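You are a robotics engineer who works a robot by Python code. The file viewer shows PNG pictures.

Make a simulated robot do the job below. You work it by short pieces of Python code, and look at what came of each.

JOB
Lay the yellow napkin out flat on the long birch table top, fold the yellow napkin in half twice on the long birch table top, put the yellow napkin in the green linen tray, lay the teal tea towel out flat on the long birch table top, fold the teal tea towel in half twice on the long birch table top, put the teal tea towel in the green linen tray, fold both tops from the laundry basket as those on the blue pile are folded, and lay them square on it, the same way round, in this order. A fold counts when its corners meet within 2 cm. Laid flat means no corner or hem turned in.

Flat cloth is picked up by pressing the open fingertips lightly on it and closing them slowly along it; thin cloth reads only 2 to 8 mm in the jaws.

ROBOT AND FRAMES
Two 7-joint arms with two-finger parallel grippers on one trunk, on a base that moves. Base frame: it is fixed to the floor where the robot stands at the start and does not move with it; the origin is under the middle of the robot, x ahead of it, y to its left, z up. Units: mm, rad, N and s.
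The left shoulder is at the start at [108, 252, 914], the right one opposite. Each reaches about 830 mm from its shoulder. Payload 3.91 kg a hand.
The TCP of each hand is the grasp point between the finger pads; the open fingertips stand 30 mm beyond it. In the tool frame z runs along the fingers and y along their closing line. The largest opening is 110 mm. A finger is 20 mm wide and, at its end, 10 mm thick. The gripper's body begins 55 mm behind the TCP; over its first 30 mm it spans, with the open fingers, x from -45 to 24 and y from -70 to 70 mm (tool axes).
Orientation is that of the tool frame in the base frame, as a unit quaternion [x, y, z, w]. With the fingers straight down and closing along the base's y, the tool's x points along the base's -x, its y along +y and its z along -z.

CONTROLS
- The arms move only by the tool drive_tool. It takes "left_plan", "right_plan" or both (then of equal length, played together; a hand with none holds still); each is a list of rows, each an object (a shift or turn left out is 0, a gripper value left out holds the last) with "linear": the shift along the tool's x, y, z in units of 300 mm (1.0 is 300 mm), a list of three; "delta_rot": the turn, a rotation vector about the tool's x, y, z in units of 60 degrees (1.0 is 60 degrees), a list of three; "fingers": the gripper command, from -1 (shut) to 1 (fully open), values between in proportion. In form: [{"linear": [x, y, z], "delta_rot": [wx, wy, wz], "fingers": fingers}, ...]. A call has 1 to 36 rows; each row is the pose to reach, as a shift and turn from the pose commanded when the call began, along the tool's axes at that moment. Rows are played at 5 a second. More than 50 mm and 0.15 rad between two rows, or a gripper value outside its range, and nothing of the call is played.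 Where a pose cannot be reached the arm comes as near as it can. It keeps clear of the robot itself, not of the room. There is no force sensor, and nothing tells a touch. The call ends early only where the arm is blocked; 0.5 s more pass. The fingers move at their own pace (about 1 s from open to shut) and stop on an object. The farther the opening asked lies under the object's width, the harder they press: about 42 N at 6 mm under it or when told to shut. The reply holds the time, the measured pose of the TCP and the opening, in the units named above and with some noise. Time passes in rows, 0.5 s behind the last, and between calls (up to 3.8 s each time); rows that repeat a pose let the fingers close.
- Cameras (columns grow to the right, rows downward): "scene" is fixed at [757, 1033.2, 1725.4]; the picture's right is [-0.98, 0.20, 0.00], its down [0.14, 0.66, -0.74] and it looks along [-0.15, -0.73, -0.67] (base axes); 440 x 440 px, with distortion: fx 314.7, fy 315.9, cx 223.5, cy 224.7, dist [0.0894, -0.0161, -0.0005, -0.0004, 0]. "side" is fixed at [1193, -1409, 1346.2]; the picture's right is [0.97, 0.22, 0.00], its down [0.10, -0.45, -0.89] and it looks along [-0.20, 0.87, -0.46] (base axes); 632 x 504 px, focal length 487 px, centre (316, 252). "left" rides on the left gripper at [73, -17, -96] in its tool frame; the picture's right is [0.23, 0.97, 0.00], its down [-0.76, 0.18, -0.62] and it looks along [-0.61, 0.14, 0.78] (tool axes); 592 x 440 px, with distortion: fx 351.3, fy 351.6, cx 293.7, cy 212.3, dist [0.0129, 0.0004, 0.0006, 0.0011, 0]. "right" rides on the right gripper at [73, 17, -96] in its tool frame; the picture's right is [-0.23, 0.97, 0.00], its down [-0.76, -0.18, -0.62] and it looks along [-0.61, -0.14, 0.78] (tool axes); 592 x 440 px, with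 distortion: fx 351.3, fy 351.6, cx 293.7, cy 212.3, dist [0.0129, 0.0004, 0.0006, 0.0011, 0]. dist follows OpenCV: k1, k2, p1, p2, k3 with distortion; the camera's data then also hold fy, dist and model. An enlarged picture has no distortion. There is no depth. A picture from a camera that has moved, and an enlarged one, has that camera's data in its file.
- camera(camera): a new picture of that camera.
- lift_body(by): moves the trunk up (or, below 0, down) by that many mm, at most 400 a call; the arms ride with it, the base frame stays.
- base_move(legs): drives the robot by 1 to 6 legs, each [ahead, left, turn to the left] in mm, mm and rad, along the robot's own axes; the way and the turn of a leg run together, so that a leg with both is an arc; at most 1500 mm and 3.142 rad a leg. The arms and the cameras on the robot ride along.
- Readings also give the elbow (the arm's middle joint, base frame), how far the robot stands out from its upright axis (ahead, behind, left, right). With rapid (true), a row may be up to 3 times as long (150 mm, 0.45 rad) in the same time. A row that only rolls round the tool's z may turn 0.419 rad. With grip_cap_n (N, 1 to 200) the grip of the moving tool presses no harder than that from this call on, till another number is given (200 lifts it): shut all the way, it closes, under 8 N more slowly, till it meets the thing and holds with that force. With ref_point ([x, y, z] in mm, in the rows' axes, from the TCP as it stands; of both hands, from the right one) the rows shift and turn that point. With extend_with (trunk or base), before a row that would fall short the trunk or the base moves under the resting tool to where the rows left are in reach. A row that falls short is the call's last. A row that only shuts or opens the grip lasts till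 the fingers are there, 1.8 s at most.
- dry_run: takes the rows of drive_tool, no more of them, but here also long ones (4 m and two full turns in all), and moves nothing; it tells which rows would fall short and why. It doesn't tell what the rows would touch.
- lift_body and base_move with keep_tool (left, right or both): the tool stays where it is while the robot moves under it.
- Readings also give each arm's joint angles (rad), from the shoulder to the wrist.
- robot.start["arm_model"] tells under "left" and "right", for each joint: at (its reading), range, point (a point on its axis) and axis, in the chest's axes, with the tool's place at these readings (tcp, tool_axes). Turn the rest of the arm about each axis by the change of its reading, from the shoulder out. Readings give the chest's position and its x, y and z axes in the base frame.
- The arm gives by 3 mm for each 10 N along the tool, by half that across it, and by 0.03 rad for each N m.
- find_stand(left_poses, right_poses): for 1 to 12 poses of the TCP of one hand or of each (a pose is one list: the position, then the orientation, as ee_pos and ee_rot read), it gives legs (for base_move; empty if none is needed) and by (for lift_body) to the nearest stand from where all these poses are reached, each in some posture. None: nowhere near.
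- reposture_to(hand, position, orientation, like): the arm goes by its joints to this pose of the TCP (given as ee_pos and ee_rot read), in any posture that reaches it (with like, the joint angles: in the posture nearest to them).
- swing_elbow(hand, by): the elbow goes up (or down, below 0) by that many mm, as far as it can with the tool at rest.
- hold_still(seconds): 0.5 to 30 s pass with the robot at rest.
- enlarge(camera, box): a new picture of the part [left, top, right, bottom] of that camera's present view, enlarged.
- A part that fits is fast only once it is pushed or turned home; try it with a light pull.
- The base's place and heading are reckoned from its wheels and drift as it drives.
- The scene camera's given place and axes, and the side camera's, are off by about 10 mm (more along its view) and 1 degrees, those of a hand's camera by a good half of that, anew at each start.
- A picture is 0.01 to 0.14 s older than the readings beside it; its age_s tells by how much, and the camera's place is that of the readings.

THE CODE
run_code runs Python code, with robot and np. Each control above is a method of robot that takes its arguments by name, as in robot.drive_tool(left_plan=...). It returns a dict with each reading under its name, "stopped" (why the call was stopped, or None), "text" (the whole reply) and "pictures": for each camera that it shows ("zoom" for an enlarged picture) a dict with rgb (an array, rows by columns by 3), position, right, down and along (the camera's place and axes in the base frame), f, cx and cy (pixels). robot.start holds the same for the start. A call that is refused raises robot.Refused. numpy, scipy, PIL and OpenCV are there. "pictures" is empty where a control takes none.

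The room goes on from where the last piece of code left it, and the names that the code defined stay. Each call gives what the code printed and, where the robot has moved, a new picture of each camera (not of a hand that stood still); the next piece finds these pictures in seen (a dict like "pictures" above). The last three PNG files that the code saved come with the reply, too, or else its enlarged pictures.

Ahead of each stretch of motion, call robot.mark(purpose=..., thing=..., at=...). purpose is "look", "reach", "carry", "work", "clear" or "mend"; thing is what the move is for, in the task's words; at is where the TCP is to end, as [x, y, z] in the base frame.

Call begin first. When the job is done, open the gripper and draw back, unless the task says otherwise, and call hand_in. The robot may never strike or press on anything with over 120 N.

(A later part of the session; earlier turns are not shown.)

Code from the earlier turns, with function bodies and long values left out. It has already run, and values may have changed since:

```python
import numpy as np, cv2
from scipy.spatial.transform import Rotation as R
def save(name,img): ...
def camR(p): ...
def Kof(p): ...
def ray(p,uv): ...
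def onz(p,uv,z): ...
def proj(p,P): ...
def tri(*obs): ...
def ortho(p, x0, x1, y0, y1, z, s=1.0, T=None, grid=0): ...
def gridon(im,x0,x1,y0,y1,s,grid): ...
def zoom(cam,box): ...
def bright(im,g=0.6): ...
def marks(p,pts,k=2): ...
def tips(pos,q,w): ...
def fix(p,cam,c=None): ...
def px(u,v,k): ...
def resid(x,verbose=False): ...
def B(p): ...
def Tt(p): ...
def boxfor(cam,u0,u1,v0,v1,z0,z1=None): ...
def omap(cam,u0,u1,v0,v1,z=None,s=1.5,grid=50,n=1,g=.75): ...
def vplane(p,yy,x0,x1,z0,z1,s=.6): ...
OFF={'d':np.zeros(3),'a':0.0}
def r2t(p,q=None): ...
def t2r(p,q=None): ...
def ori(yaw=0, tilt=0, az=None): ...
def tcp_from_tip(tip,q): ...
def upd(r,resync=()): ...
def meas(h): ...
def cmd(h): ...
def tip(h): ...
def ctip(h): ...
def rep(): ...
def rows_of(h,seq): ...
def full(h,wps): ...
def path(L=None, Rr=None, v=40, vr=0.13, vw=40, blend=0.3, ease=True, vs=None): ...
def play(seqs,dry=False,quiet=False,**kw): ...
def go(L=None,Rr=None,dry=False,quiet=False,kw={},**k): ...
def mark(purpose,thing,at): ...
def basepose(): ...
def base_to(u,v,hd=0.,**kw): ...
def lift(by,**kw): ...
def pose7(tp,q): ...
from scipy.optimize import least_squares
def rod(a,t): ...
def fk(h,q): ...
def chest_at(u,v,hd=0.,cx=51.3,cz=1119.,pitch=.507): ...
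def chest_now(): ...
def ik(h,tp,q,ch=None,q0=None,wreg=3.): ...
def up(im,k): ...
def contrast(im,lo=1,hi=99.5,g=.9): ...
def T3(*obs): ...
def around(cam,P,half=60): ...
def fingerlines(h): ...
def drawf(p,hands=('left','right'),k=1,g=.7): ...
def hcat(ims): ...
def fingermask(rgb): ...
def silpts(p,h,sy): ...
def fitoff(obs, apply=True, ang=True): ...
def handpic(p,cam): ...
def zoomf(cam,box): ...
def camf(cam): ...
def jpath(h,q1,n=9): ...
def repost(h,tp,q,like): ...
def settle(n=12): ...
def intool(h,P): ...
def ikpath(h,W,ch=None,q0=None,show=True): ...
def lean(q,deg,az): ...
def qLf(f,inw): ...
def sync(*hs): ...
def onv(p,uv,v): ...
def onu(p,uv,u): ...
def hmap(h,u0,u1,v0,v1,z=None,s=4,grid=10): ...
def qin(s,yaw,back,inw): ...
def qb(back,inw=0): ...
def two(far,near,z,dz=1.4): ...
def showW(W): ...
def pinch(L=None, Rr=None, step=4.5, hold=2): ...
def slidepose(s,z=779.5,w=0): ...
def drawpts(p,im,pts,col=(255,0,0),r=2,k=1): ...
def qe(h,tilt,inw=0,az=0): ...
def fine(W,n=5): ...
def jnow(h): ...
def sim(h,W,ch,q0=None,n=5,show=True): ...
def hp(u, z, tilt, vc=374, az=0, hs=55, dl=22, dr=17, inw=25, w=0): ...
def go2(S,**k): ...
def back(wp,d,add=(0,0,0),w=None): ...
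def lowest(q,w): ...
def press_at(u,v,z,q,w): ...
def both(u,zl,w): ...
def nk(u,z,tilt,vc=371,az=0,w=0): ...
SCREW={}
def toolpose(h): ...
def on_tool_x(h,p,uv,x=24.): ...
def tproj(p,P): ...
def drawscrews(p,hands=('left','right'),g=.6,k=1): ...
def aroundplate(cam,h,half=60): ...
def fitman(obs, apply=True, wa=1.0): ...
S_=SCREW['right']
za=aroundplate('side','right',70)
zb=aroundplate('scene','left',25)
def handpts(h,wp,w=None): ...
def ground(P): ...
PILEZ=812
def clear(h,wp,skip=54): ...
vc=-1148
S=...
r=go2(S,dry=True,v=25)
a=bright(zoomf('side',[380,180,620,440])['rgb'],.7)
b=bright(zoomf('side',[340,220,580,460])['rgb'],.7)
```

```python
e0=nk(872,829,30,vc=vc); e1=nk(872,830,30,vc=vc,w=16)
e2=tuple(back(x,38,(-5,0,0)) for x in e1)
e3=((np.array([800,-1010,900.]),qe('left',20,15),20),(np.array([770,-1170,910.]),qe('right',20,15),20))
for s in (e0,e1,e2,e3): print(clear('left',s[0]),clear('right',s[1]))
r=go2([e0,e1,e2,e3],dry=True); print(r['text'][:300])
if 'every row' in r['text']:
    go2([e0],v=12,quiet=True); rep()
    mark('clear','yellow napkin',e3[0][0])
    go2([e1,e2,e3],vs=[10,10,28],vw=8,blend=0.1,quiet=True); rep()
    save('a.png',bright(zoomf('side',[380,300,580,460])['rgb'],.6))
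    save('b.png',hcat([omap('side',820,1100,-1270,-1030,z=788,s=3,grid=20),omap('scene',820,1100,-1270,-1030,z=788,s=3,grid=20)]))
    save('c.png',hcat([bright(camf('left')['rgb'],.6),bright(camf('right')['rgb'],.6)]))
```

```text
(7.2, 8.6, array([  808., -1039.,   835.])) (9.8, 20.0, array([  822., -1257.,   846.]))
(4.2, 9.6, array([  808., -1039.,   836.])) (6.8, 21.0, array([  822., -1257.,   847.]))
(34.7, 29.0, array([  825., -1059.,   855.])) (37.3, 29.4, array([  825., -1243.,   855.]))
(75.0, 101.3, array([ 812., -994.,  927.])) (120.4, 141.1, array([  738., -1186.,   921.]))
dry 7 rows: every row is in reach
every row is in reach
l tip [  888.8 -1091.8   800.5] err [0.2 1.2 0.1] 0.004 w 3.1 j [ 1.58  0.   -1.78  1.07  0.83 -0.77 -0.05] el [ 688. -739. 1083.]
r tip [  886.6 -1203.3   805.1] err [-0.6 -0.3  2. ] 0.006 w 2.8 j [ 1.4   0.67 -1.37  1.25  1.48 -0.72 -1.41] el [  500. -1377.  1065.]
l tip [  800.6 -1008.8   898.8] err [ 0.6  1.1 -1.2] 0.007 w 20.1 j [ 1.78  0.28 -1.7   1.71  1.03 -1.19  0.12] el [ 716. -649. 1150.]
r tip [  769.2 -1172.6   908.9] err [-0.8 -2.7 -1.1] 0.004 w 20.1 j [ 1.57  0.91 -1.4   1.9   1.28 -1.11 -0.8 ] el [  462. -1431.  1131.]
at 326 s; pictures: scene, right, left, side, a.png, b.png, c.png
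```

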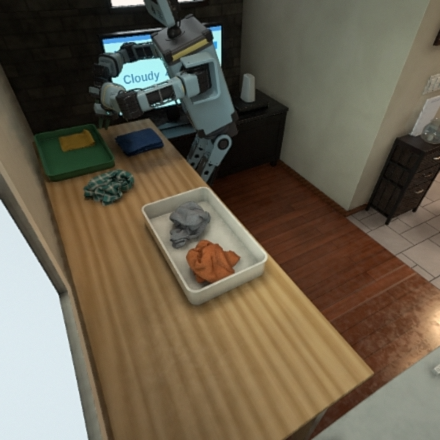

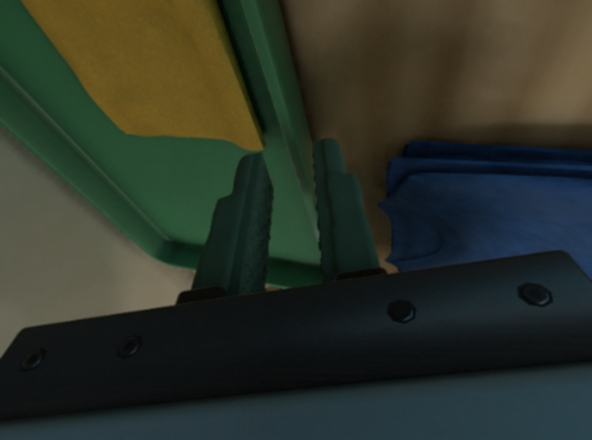

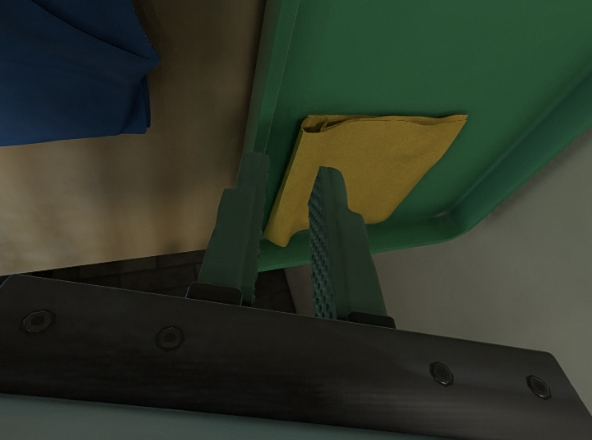

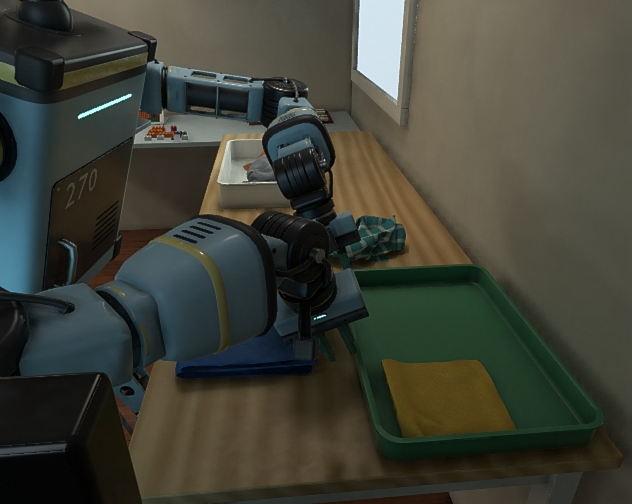

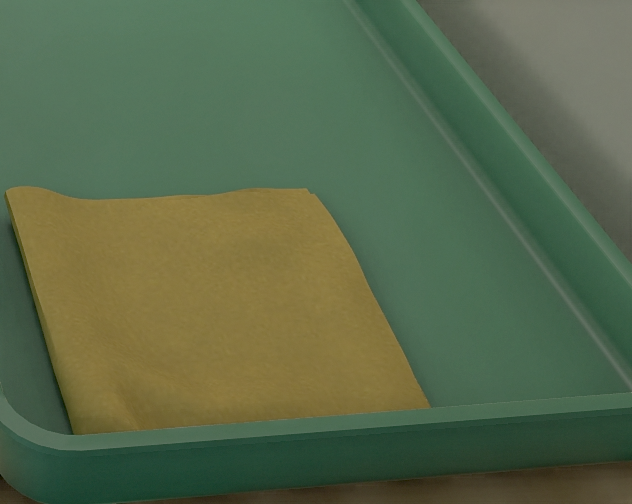

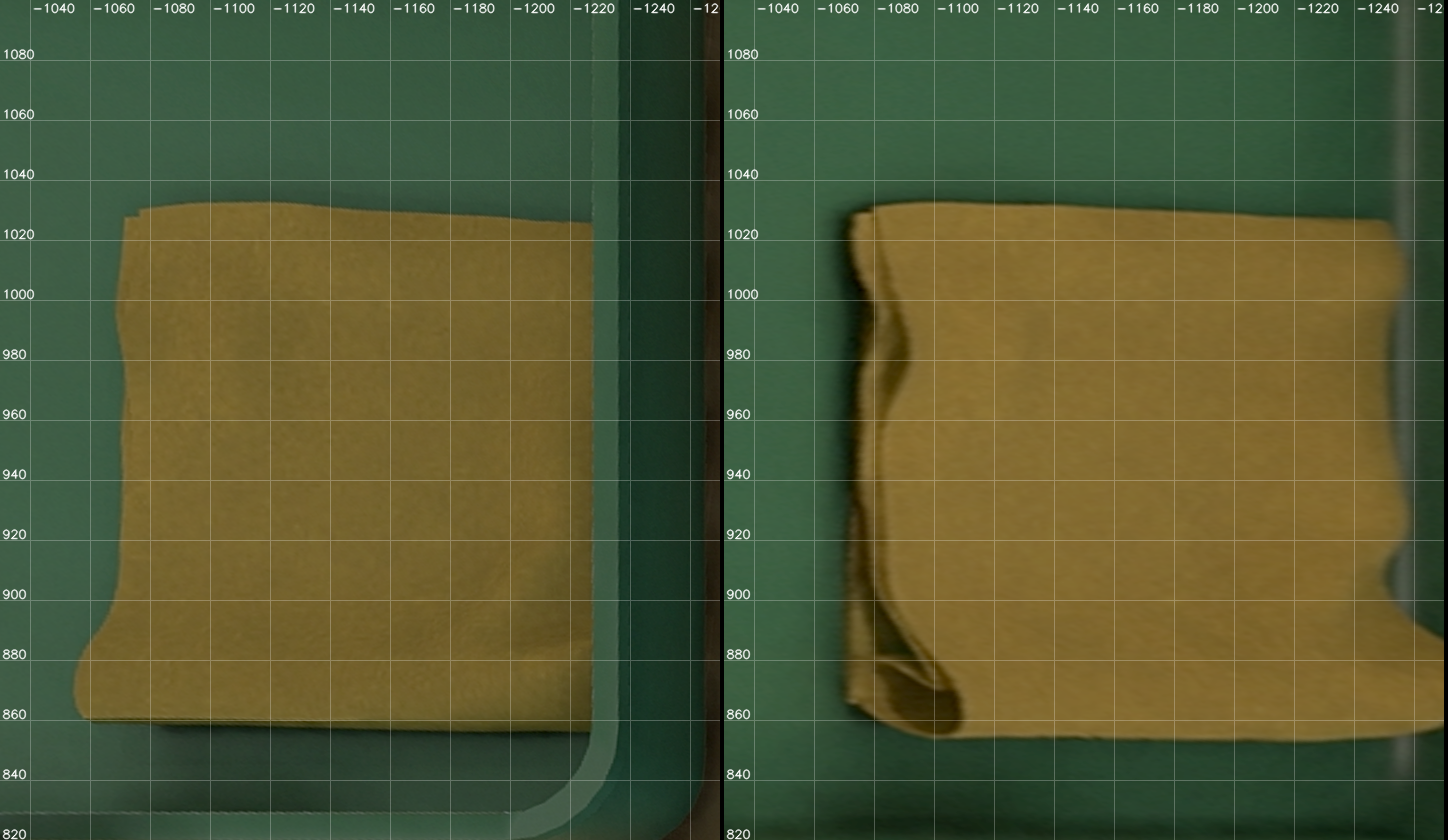

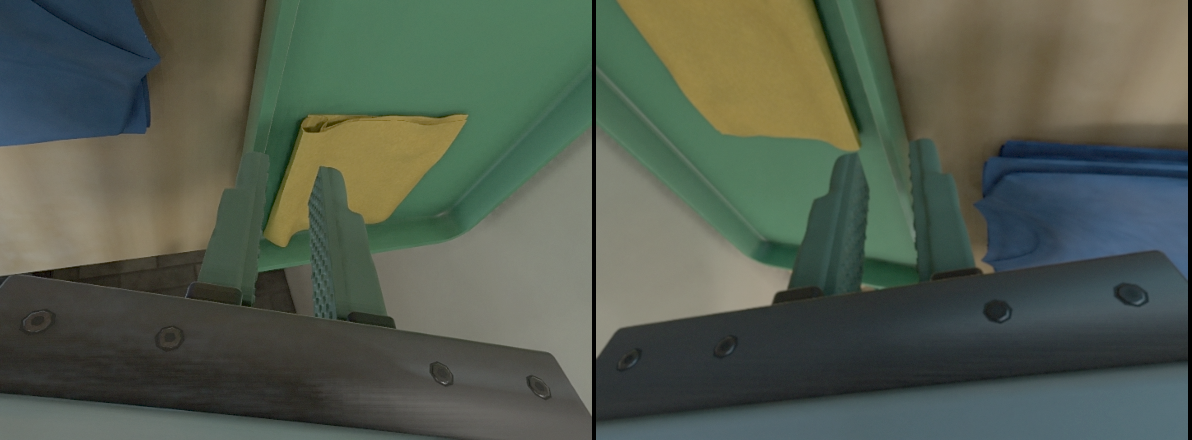

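```python
save('a.png',hcat([contrast(zoomf('left',[425,90,485,140])['rgb'],g=.7),contrast(around('scene',(1025,-1075,788),12)['rgb'],g=.7)]))
zt=zoomf('scene',[78,160,142,212])
save('b.png',up(contrast(zt['rgb'],g=.7),2))
```

```text
at 326 s; pictures: a.png, b.png
```

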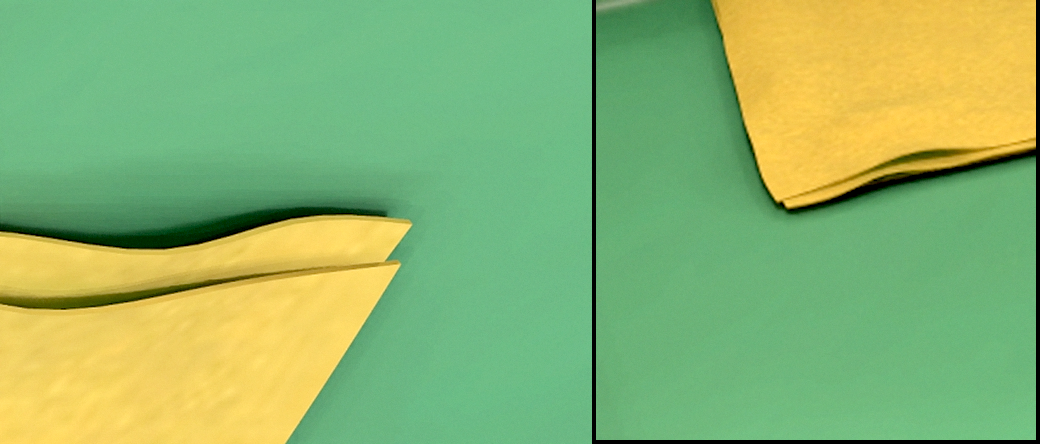

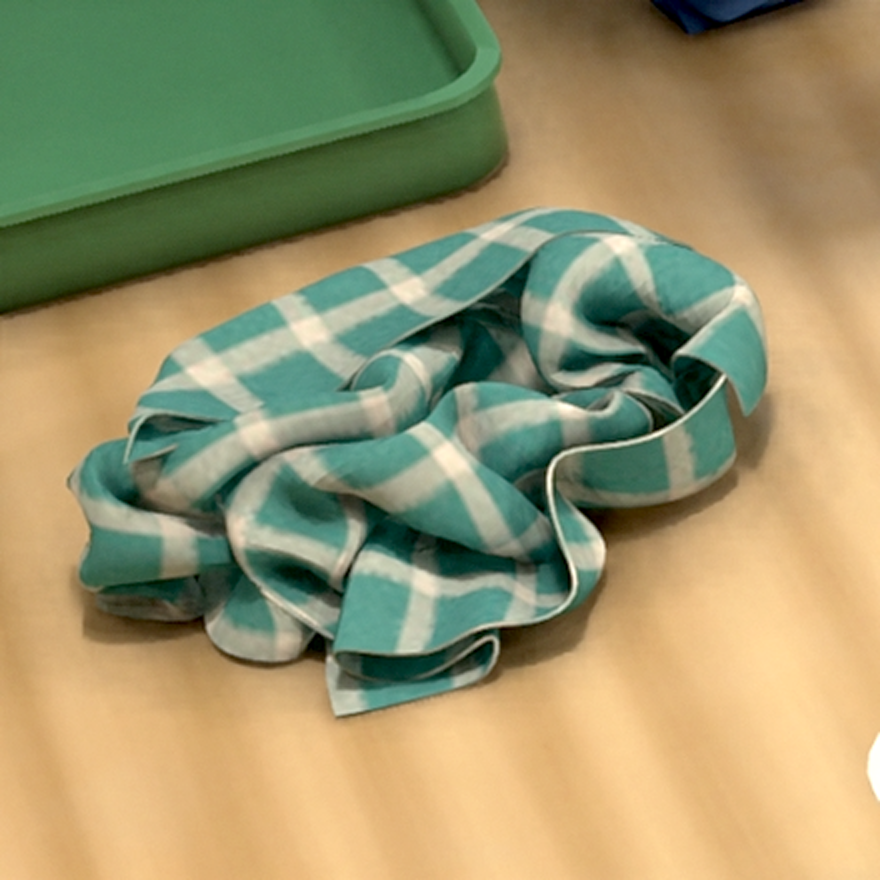

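```python
mark('reach','teal tea towel',(930,-500,800))
base_to(300,-590,0); rep()
za=aroundplate('side','right',70); zb=aroundplate('scene','left',30)
save('a.png',hcat([drawscrews(za),drawscrews(zb)]))
save('c.png',hcat([bright(camf('left')['rgb'],.6),bright(camf('right')['rgb'],.6)]))
```

```text
base (array([ 295.6220331 , -592.02968571]), np.float64(-0.0022973215888641985)) None
l tip [ 817.4 -616.9  899.9] err [0. 0. 0.] 0.000 w 20.1 j [ 1.78  0.28 -1.7   1.71  1.04 -1.19  0.12] el [ 667. -273. 1150.]
r tip [ 816.2 -781.7  909.5] err [0. 0. 0.] 0.000 w 20.1 j [ 1.57  0.91 -1.4   1.9   1.28 -1.11 -0.8 ] el [  558. -1089.  1125.]
at 330 s; pictures: scene, right, left, side, a.png, c.png
```

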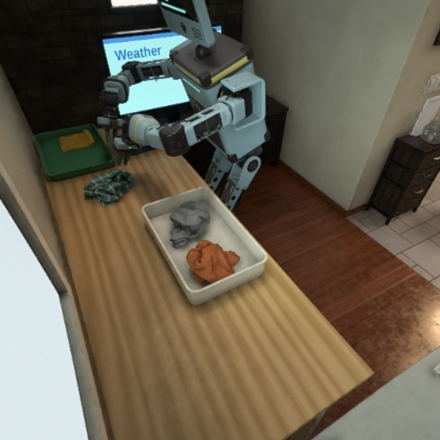

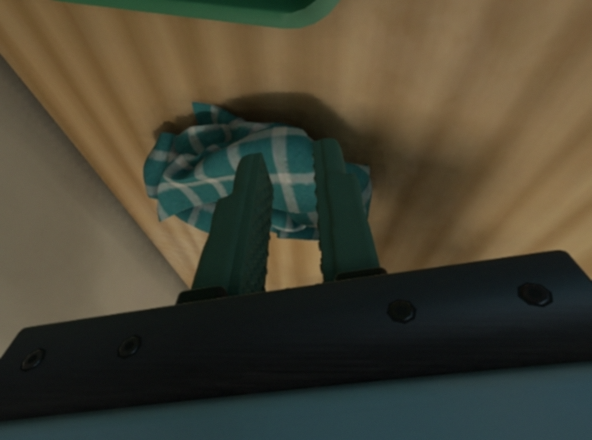

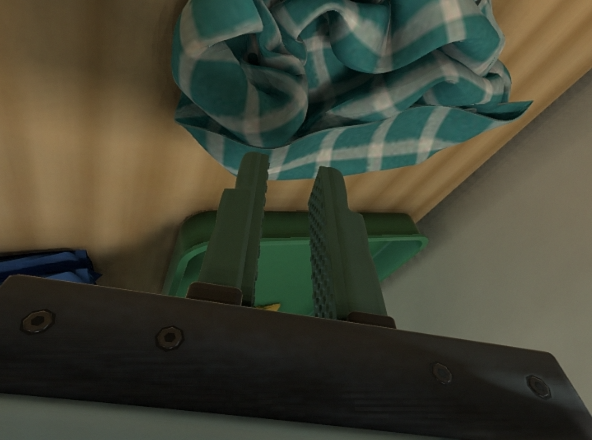

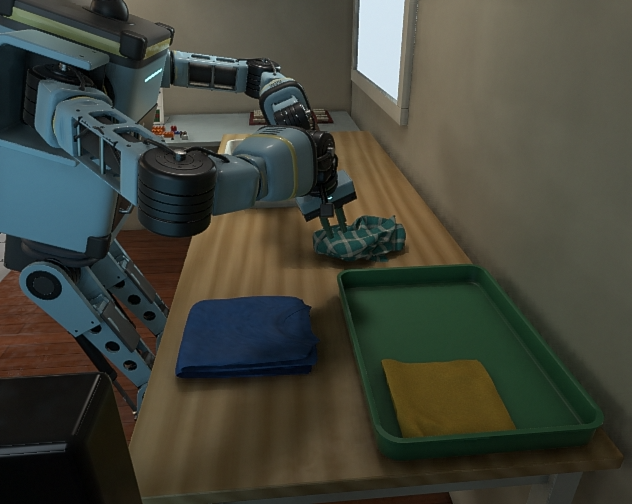

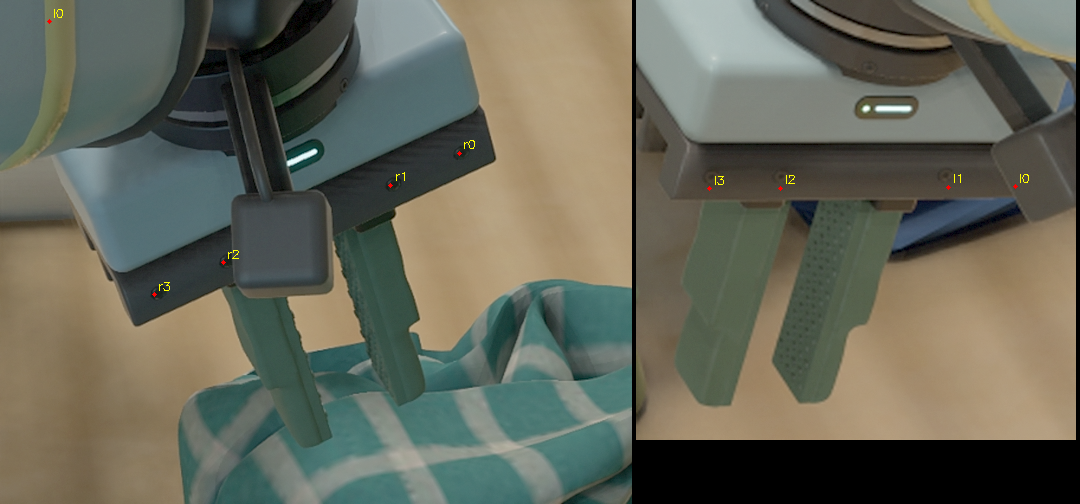

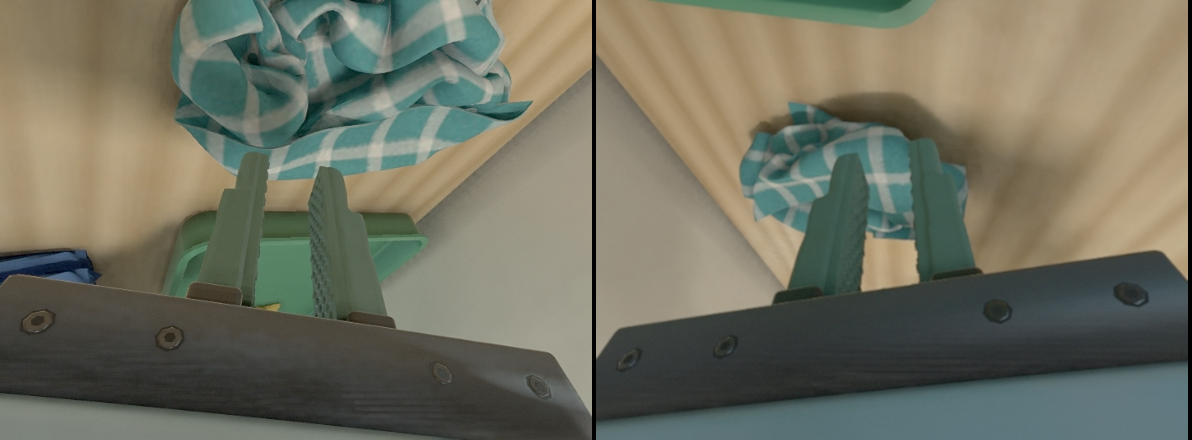

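```python
S_=SCREW['right']
fitman([(za,'right',S_[0],(460,152)),(za,'right',S_[1],(393,183)),(za,'right',S_[3],(157,292)),(zb,'left',S_[3],(711-636,178)),(zb,'left',S_[2],(780-636,177)),(zb,'left',S_[1],(945-636,176))])
rep()
tl_=zoomf('left',[160,0,540,200]); tr_=zoomf('right',[130,80,390,260]); ts_=zoomf('side',[305,195,415,275]); tc_=zoomf('scene',[78,160,142,212])
save('a.png',hcat([up(contrast(tl_['rgb'],g=.7),2)]))
save('b.png',up(contrast(tr_['rgb'],g=.7),2))
save('c.png',up(contrast(ts_['rgb'],g=.7),2))
```

```text
du,dv,da*400,dz [-0.9 -5.2  1.8  1.3] res [ 0.3 -0.  -0.1  0.2 -0.4  0.6 -0.6  0.1 -0.   0.3  0.6  0.2  0.6  1.3]
{'d': array([ -1.90238636, -14.77703551,   0.        ]), 'a': np.float64(0.005803520609995436)} (array([ 294.72570405, -597.26642744]), np.float64(0.0023035206099954464))
l tip [ 816.6 -619.7  899.9] err [0. 0. 0.] 0.000 w 20.1 j [ 1.78  0.28 -1.7   1.71  1.04 -1.19  0.12] el [ 665. -277. 1150.]
r tip [ 816.1 -784.5  909.5] err [0. 0. 0.] 0.000 w 20.1 j [ 1.57  0.91 -1.4   1.9   1.28 -1.11 -0.8 ] el [  559. -1093.  1125.]
at 330 s; pictures: a.png, b.png, c.png
```

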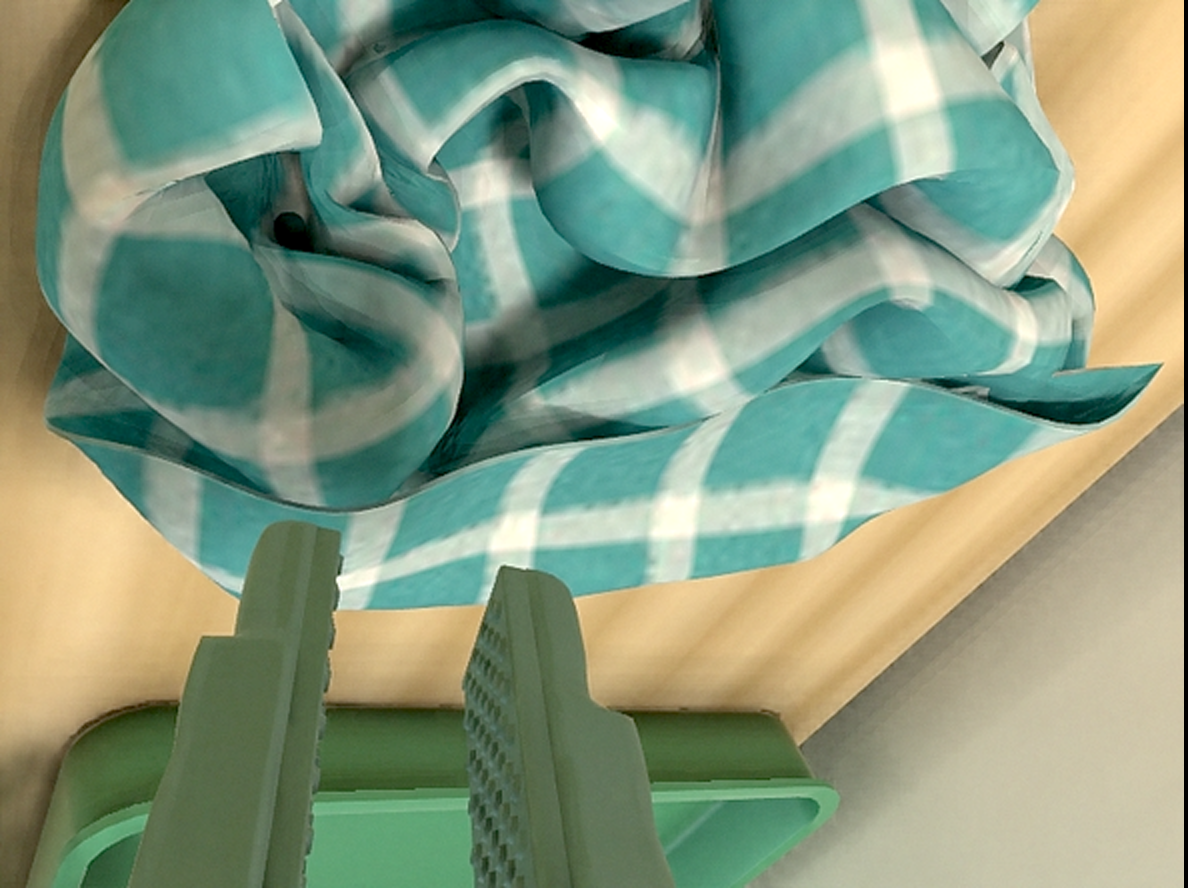

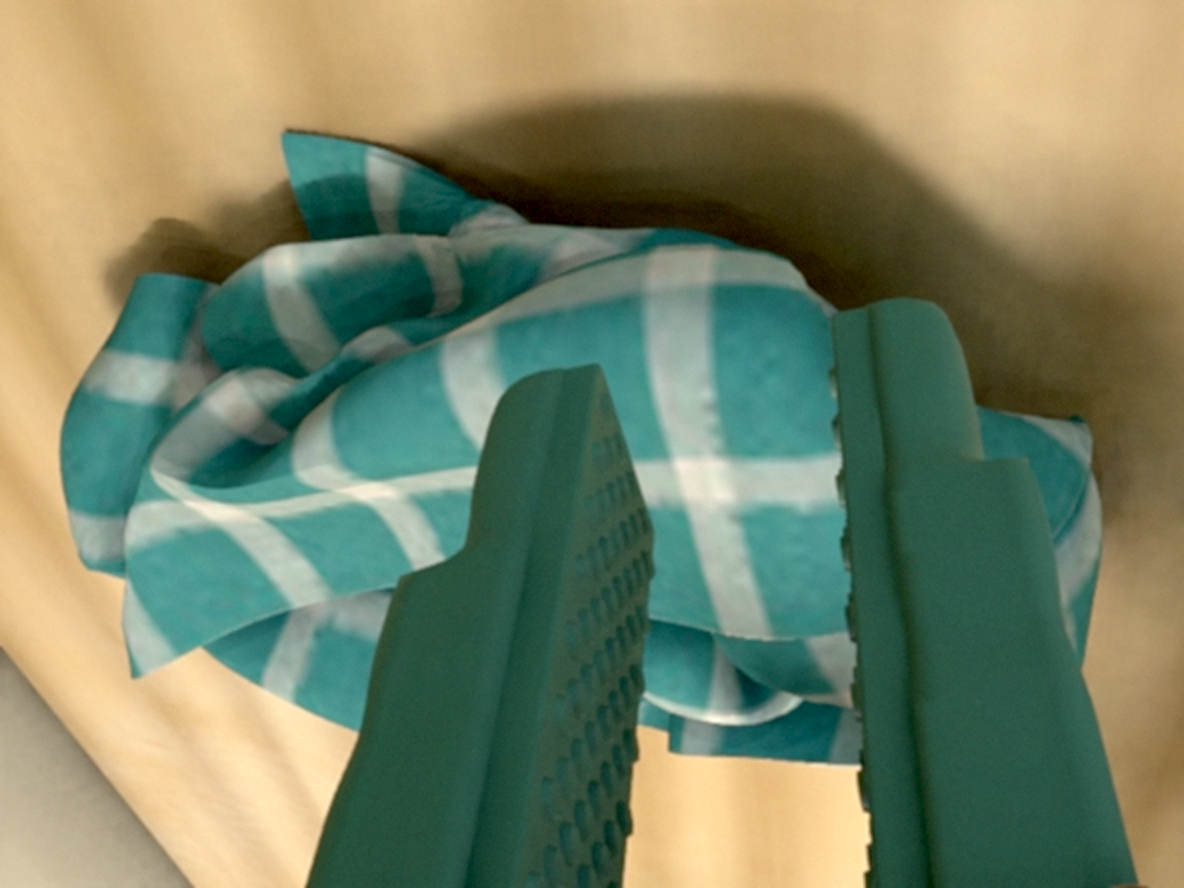

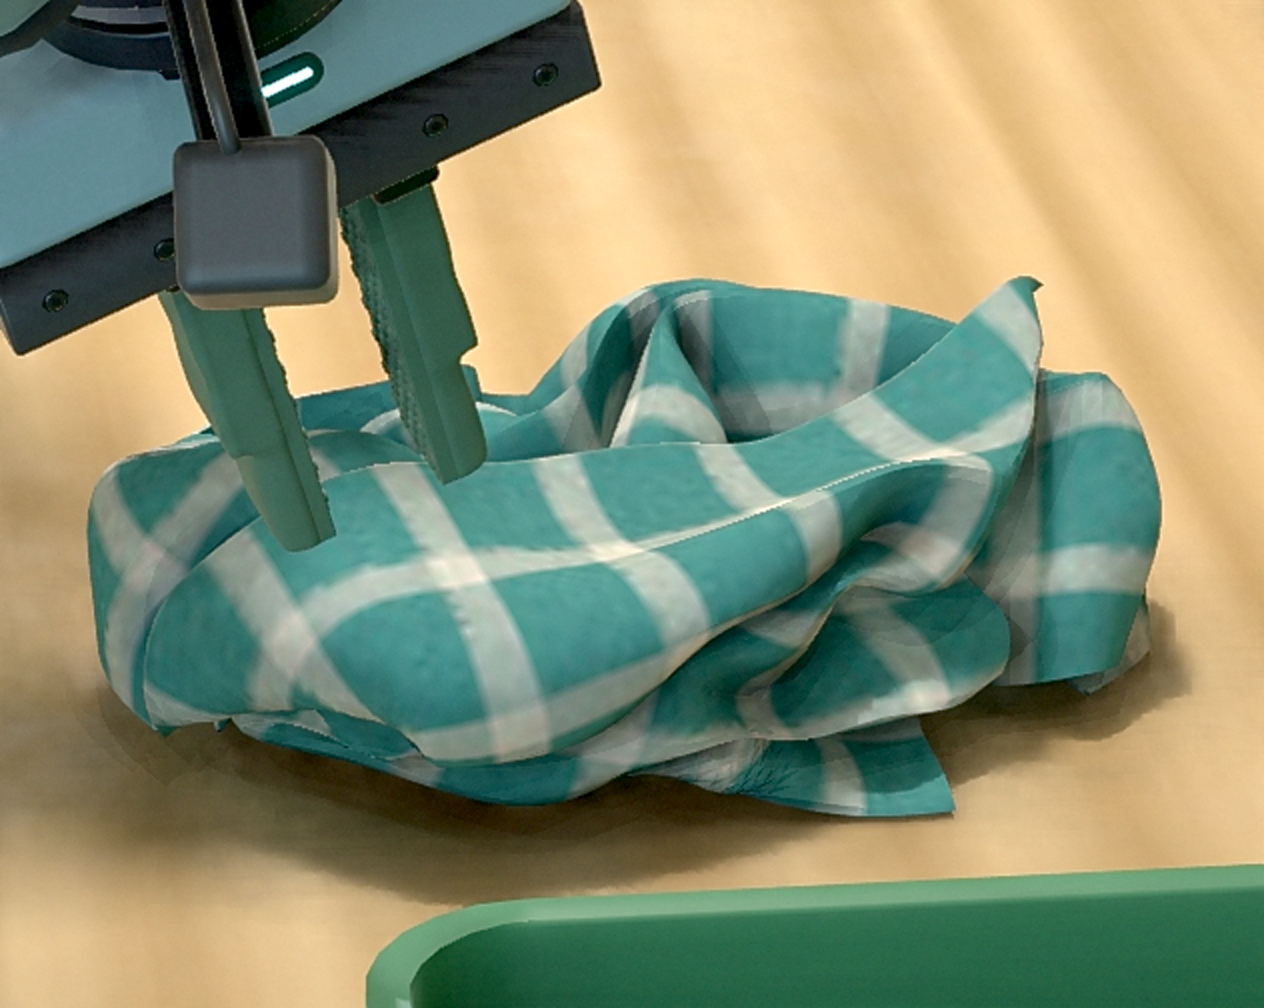

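```python
def tt(*o): 
    P,e=T3(*[(p,px(x,y,2)) for p,x,y in o]); return np.round(P,1),np.round(e,1)
print('K3',tt((tl_,1162,365),(ts_,1042,286),(tc_,128,462)))
print('K3b',tt((tl_,1162,365),(ts_,1042,286),(tr_,135,677)))
print('K2',tt((tl_,320,145),(tc_,678,356)))
print('K4',tt((tr_,285,132),(ts_,955,812)))
print('K1',onz(tc_,px(335,715,2),782), Tt(onz(tc_,px(335,715,2),782)))
print('x2',tt((tl_,830,505),(ts_,800,505)),tt((tl_,675,520),(ts_,615,552)),tt((tl_,515,535),(ts_,460,570)))
save('a.png',hcat([contrast(zoomf('left',[440,70,545,150])['rgb'],g=.7),contrast(zoomf('side',[380,205,410,240])['rgb'],g=.7)]))
save('b.png',hcat([contrast(zoomf('right',[140,165,215,240])['rgb'],g=.7),contrast(zoomf('scene',[80,178,102,200])['rgb'],g=.7)]))
```

```text
K3 (array([ 996.4, -580.1,  852.9]), array([1.2, 1.3, 1.2]))
K3b (array([ 995.2, -578.4,  852.2]), array([2. , 2.5, 3.4]))
K2 (array([ 814.7, -593.5,  825.9]), array([0.7, 0.7]))
K4 (array([ 958.5, -681.1,  772.8]), array([1.7, 1.7]))
K1 [1074.83058339 -188.1540364   782.        ] [ 962.88287862 -513.34129629  782.        ]
x2 (array([ 940.5, -634.9,  838. ]), array([13.8, 13.8])) (array([ 901.1, -646.7,  835.1]), array([16.3, 16.3])) (array([ 866.2, -657.4,  834.9]), array([14.6, 14.6]))
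at 330 s; pictures: a.png, b.png
```

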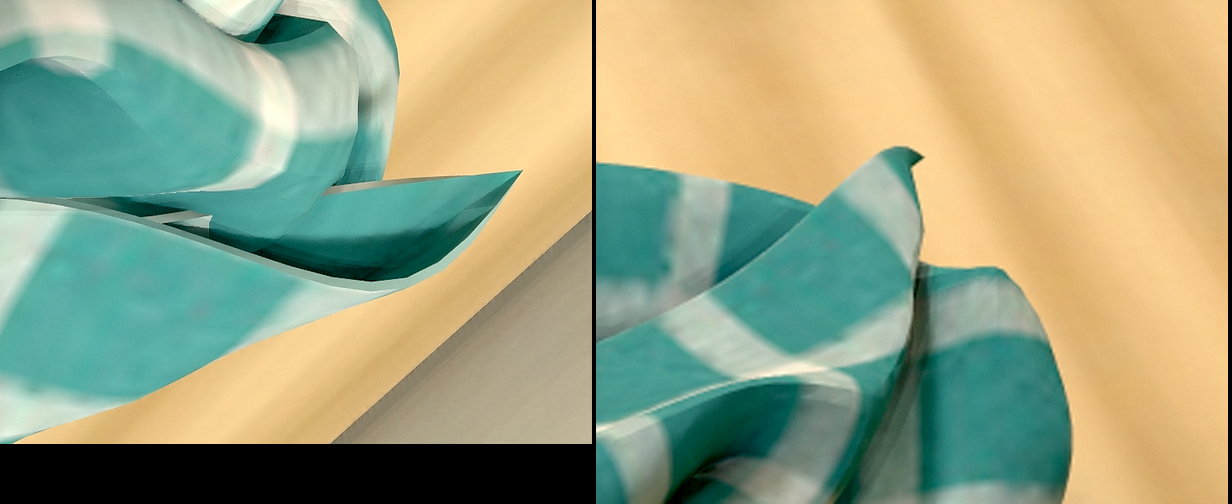

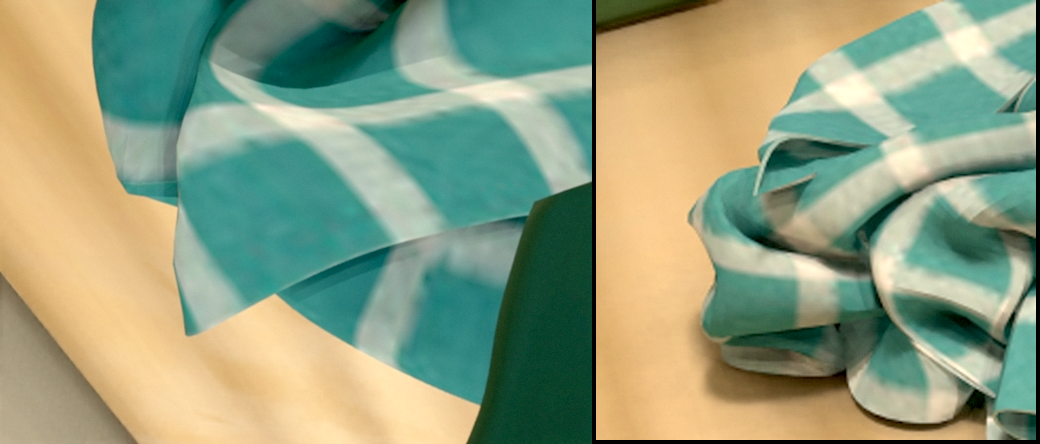

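```python
zl=zoomf('left',[440,70,545,150]); zs=zoomf('side',[380,205,410,240]); zr=zoomf('right',[140,165,215,240]); zc=zoomf('scene',[80,178,102,200])
def t1(*o):
    P,e=T3(*[(p,(x,y)) for p,x,y in o]); return np.round(P,1),np.round(e,1)
print('corner',t1((zl,522,171),(zs,327,157),(zc,161,192)))
print('s0 near edge',t1((zl,308,276),(zs,251,183),(zr,250,303)))
print('s0 far edge',t1((zl,405,288),(zs,285,153),(zr,200,332)))
print('s1 edge',t1((zl,70,200),(zs,109,291),(zr,400,243)))
print('cross s0 x',t1((zs,305,312),(zr,190,140)), 'cross s1',t1((zs,205,365),(zr,305,118)))
print('heap top',t1((zl,275,110),(zc,805-596,215)))
```

```text
corner (array([ 996.5, -579.9,  853.1]), array([1.3, 1.5, 1.5]))
s0 near edge (array([ 976.6, -596.1,  853.8]), array([1.7, 3.2, 4.4]))
s0 far edge (array([ 984.3, -592. ,  858.9]), array([2.1, 2.2, 3.5]))
s1 edge (array([ 951.7, -602.6,  838. ]), array([1.7, 2.2, 3.3]))
cross s0 x (array([ 985.6, -615.9,  836.2]), array([1.8, 1.8])) cross s1 (array([ 968.2, -616.1,  826.9]), array([1.9, 1.9]))
heap top (array([ 984. , -590.8,  832.9]), array([2., 2.]))
at 330 s; pictures: 661_zoom.png, 662_zoom.png, 663_zoom.png
```

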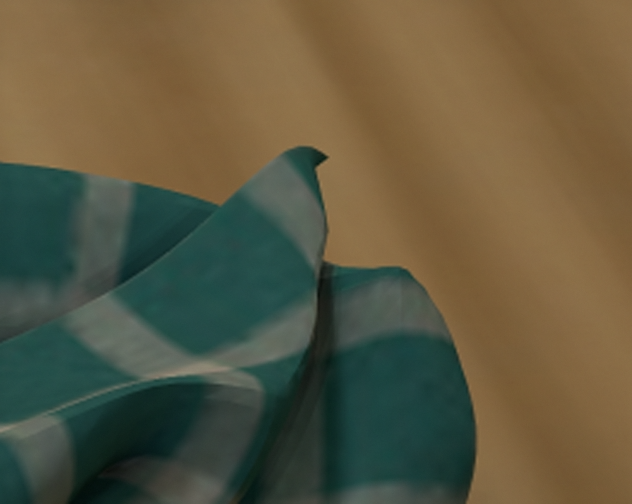

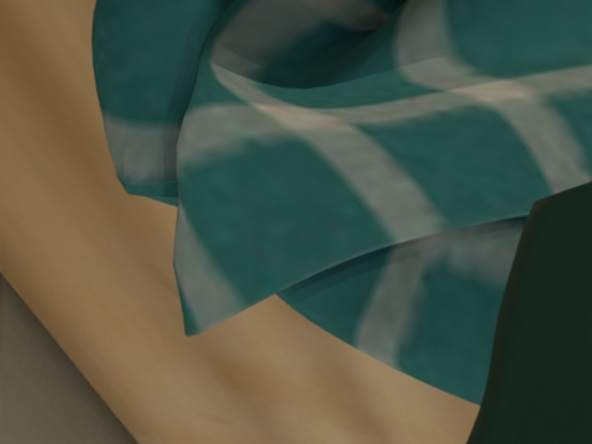

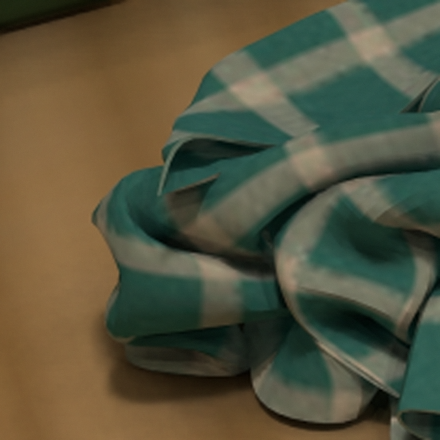

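```python
def frame(z,xh):
    z=np.array(z,float); z/=np.linalg.norm(z); x=np.array(xh,float); x-=z*(x@z); x/=np.linalg.norm(x); return R.from_matrix(np.c_[x,np.cross(z,x),z])
qK=frame((0.34,-0.62,-0.71),(0.85,0.25,0.48)); print(np.round(qK.as_matrix(),2))
Hm=np.array([973.,-597.5,851.5]); zK=qK.apply([0,0,1]); yK=qK.apply([0,1,0])
up_=yK if yK[2]>0 else -yK
pre=Hm-zK*14+up_*5
WL=[((890,-575,925),qe('left',22,10,-45),24),(pre-zK*30,qK,24),(pre,qK,24)]
r=go(L=WL+[(Hm+zK*18,qK,24)],dry=True,vr=0.14); print(r['text'][:400])
print([clear('left',w) for w in WL])
if 'every row' in r['text']:
    mark('reach','teal tea towel',Hm+zK*18)
    go(L=WL,vr=0.14,vs=[35,30,12],quiet=True); rep()
    save('a.png',hcat([contrast(camf('left')['rgb'],g=.7),contrast(zoomf('left',[200,60,400,210])['rgb'],g=.7)]))
    save('b.png',hcat([drawf(around('side',Hm,25)),drawf(around('right',Hm,60))]))
```

```text
[[ 0.93 -0.12  0.34]
 [ 0.12 -0.78 -0.62]
 [ 0.34  0.62 -0.71]]
dry 16 rows: every row is in reach
every row is in reach
[(134.8, 155.4, array([ 876., -541.,  936.])), (88.5, 102.5, array([ 943., -538.,  883.])), (67.2, 81.2, array([ 953., -557.,  862.]))]
l tip [ 968.2 -592.8  865.6] err [ 0.6 -0.1  1.1] 0.009 w 24.0 j [ 1.55  0.29 -1.46  1.    1.66 -0.67 -2.63] el [ 649. -277. 1084.]
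r tip [ 814.  -783.9  910.1] err [-2.1  0.7  0.6] 0.000 w 20.1 j [ 1.57  0.91 -1.4   1.9   1.28 -1.11 -0.8 ] el [  559. -1090.  1128.]
at 333 s; pictures: scene, left, side, a.png, b.png
```

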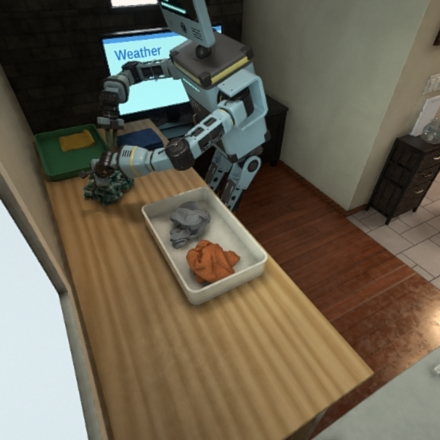

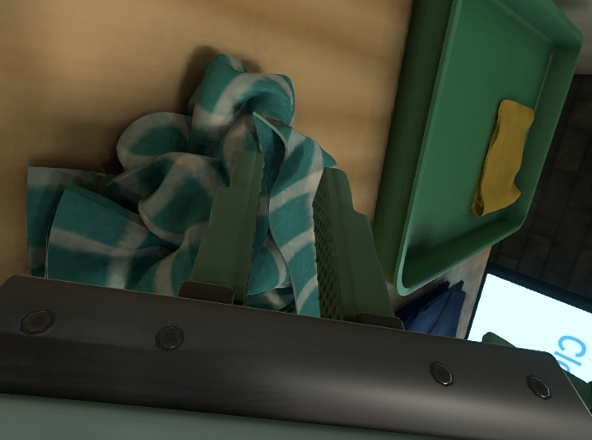

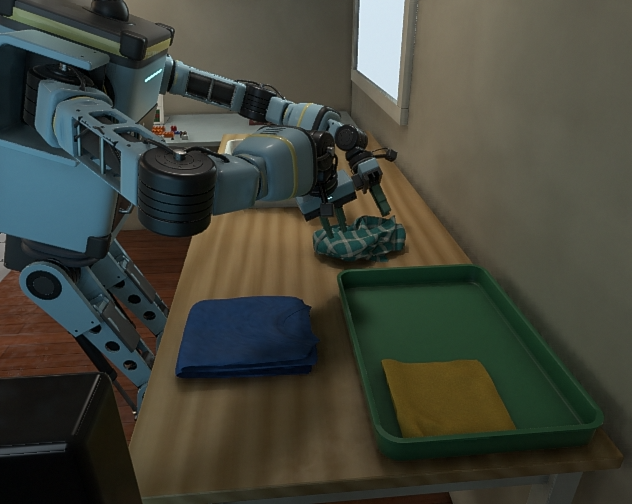

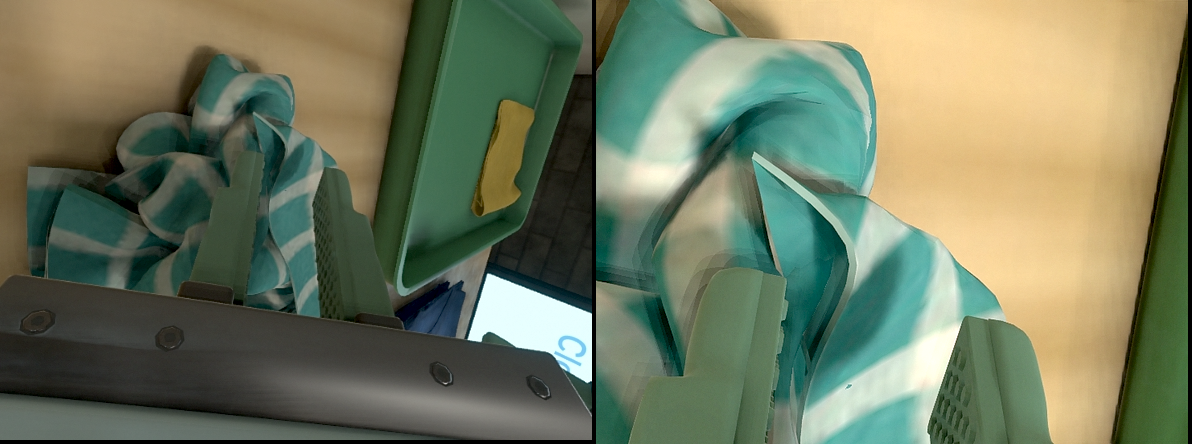

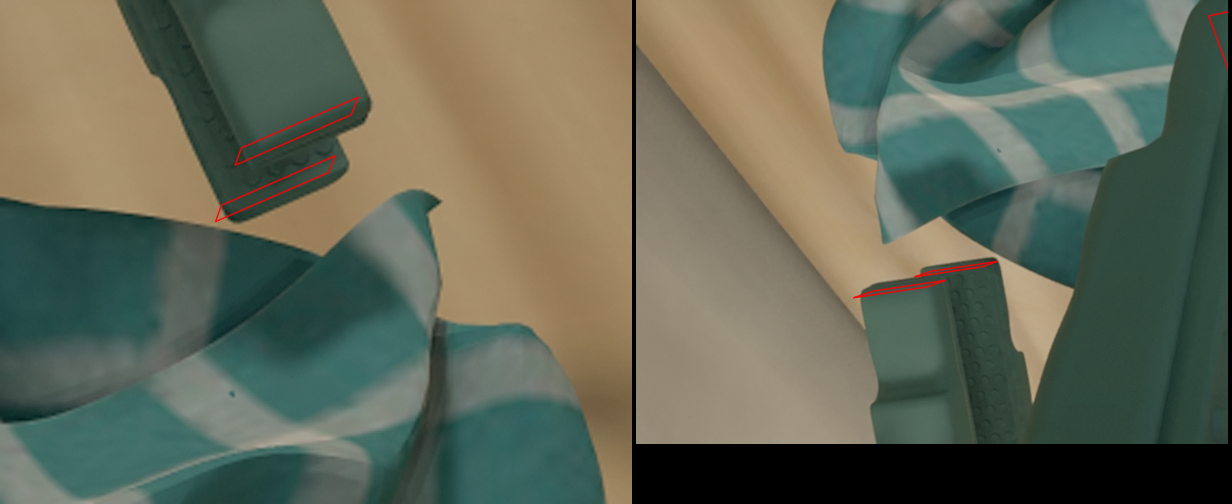

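```python
zl=zoomf('left',[200,60,400,210]); zs=around('side',Hm,25)
def tool(h,P):
    t,q=toolpose(h); return np.round(q.inv().apply(np.array(P,float)-t),1)
for nm,a,b in (('corner',(159,154),(441,202)),('s0 near',(254,305),(352,228)),('s0 far',(256,250),(395,197)),('s1',(208,425),(200,350))):
    P,e=T3((zl,a),(zs,b)); print(nm,np.round(P,1),np.round(e,1),tool('left',P))
for P in [(985.6,-615.9,836.2),(968.2,-616.1,826.9),(984,-590.8,832.9)]: print(tool('left',P))
```

```text
corner [ 995.9 -581.3  852.2] [1.2 1.2] [ 22.8 -20.4  11.8]
s0 near [ 975.8 -598.5  856.2] [2.4 2.4] [ 3.2 -2.3 12.8]
s0 far [ 984.1 -594.7  859.4] [1.7 1.7] [12.5 -4.2 11. ]
s1 [ 950.8 -605.5  839.7] [2.6 2.6] [-26.6  -4.3  20.3]
[ 3.3 -2.4 41.1]
[-16.   -6.   41.8]
[  4.  -23.7  27.3]
at 333 s; pictures: 672_zoom.png, 673_zoom.png
```

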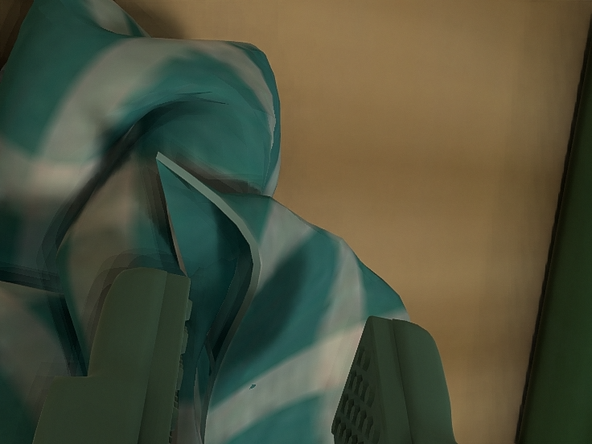

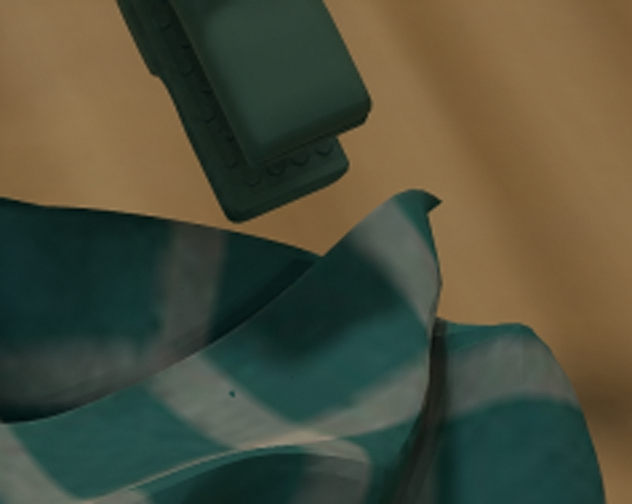

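```python
t0,q0_=np.array(ctip('left')),qK
def rel(d): return t0+qK.apply(d)
mark('reach','teal tea towel',rel([-1,-3,32]))
go(L=[(rel([-1,4,10]),qK,24),(rel([-1,4,32]),qK,24)],v=8,blend=0,quiet=True)
a=contrast(zoomf('left',[200,80,400,280])['rgb'],g=.7)
go(L=[(rel([-1,-3,32]),qK,8),(rel([-1,-3,32]),qK,0)],vw=7,blend=0,ease=False,quiet=True); rep()
save('a.png',hcat([a,contrast(zoomf('left',[200,80,400,280])['rgb'],g=.7)]))
save('b.png',hcat([bright(around('side',Hm,25)['rgb'],.7),bright(around('right',Hm,60)['rgb'],.6)]))
```

```text
l tip [ 977.1 -610.2  838.2] err [-0.8  0.1 -1.5] 0.004 w 1.9 j [ 1.5   0.18 -1.41  0.82  1.7  -0.68 -2.76] el [ 648. -316. 1071.]
r tip [ 814.1 -784.   910. ] err [-2.   0.5  0.5] 0.000 w 20.1 j [ 1.57  0.91 -1.4   1.9   1.28 -1.11 -0.8 ] el [  562. -1094.  1126.]
at 336 s; pictures: scene, left, side, a.png, b.png
```

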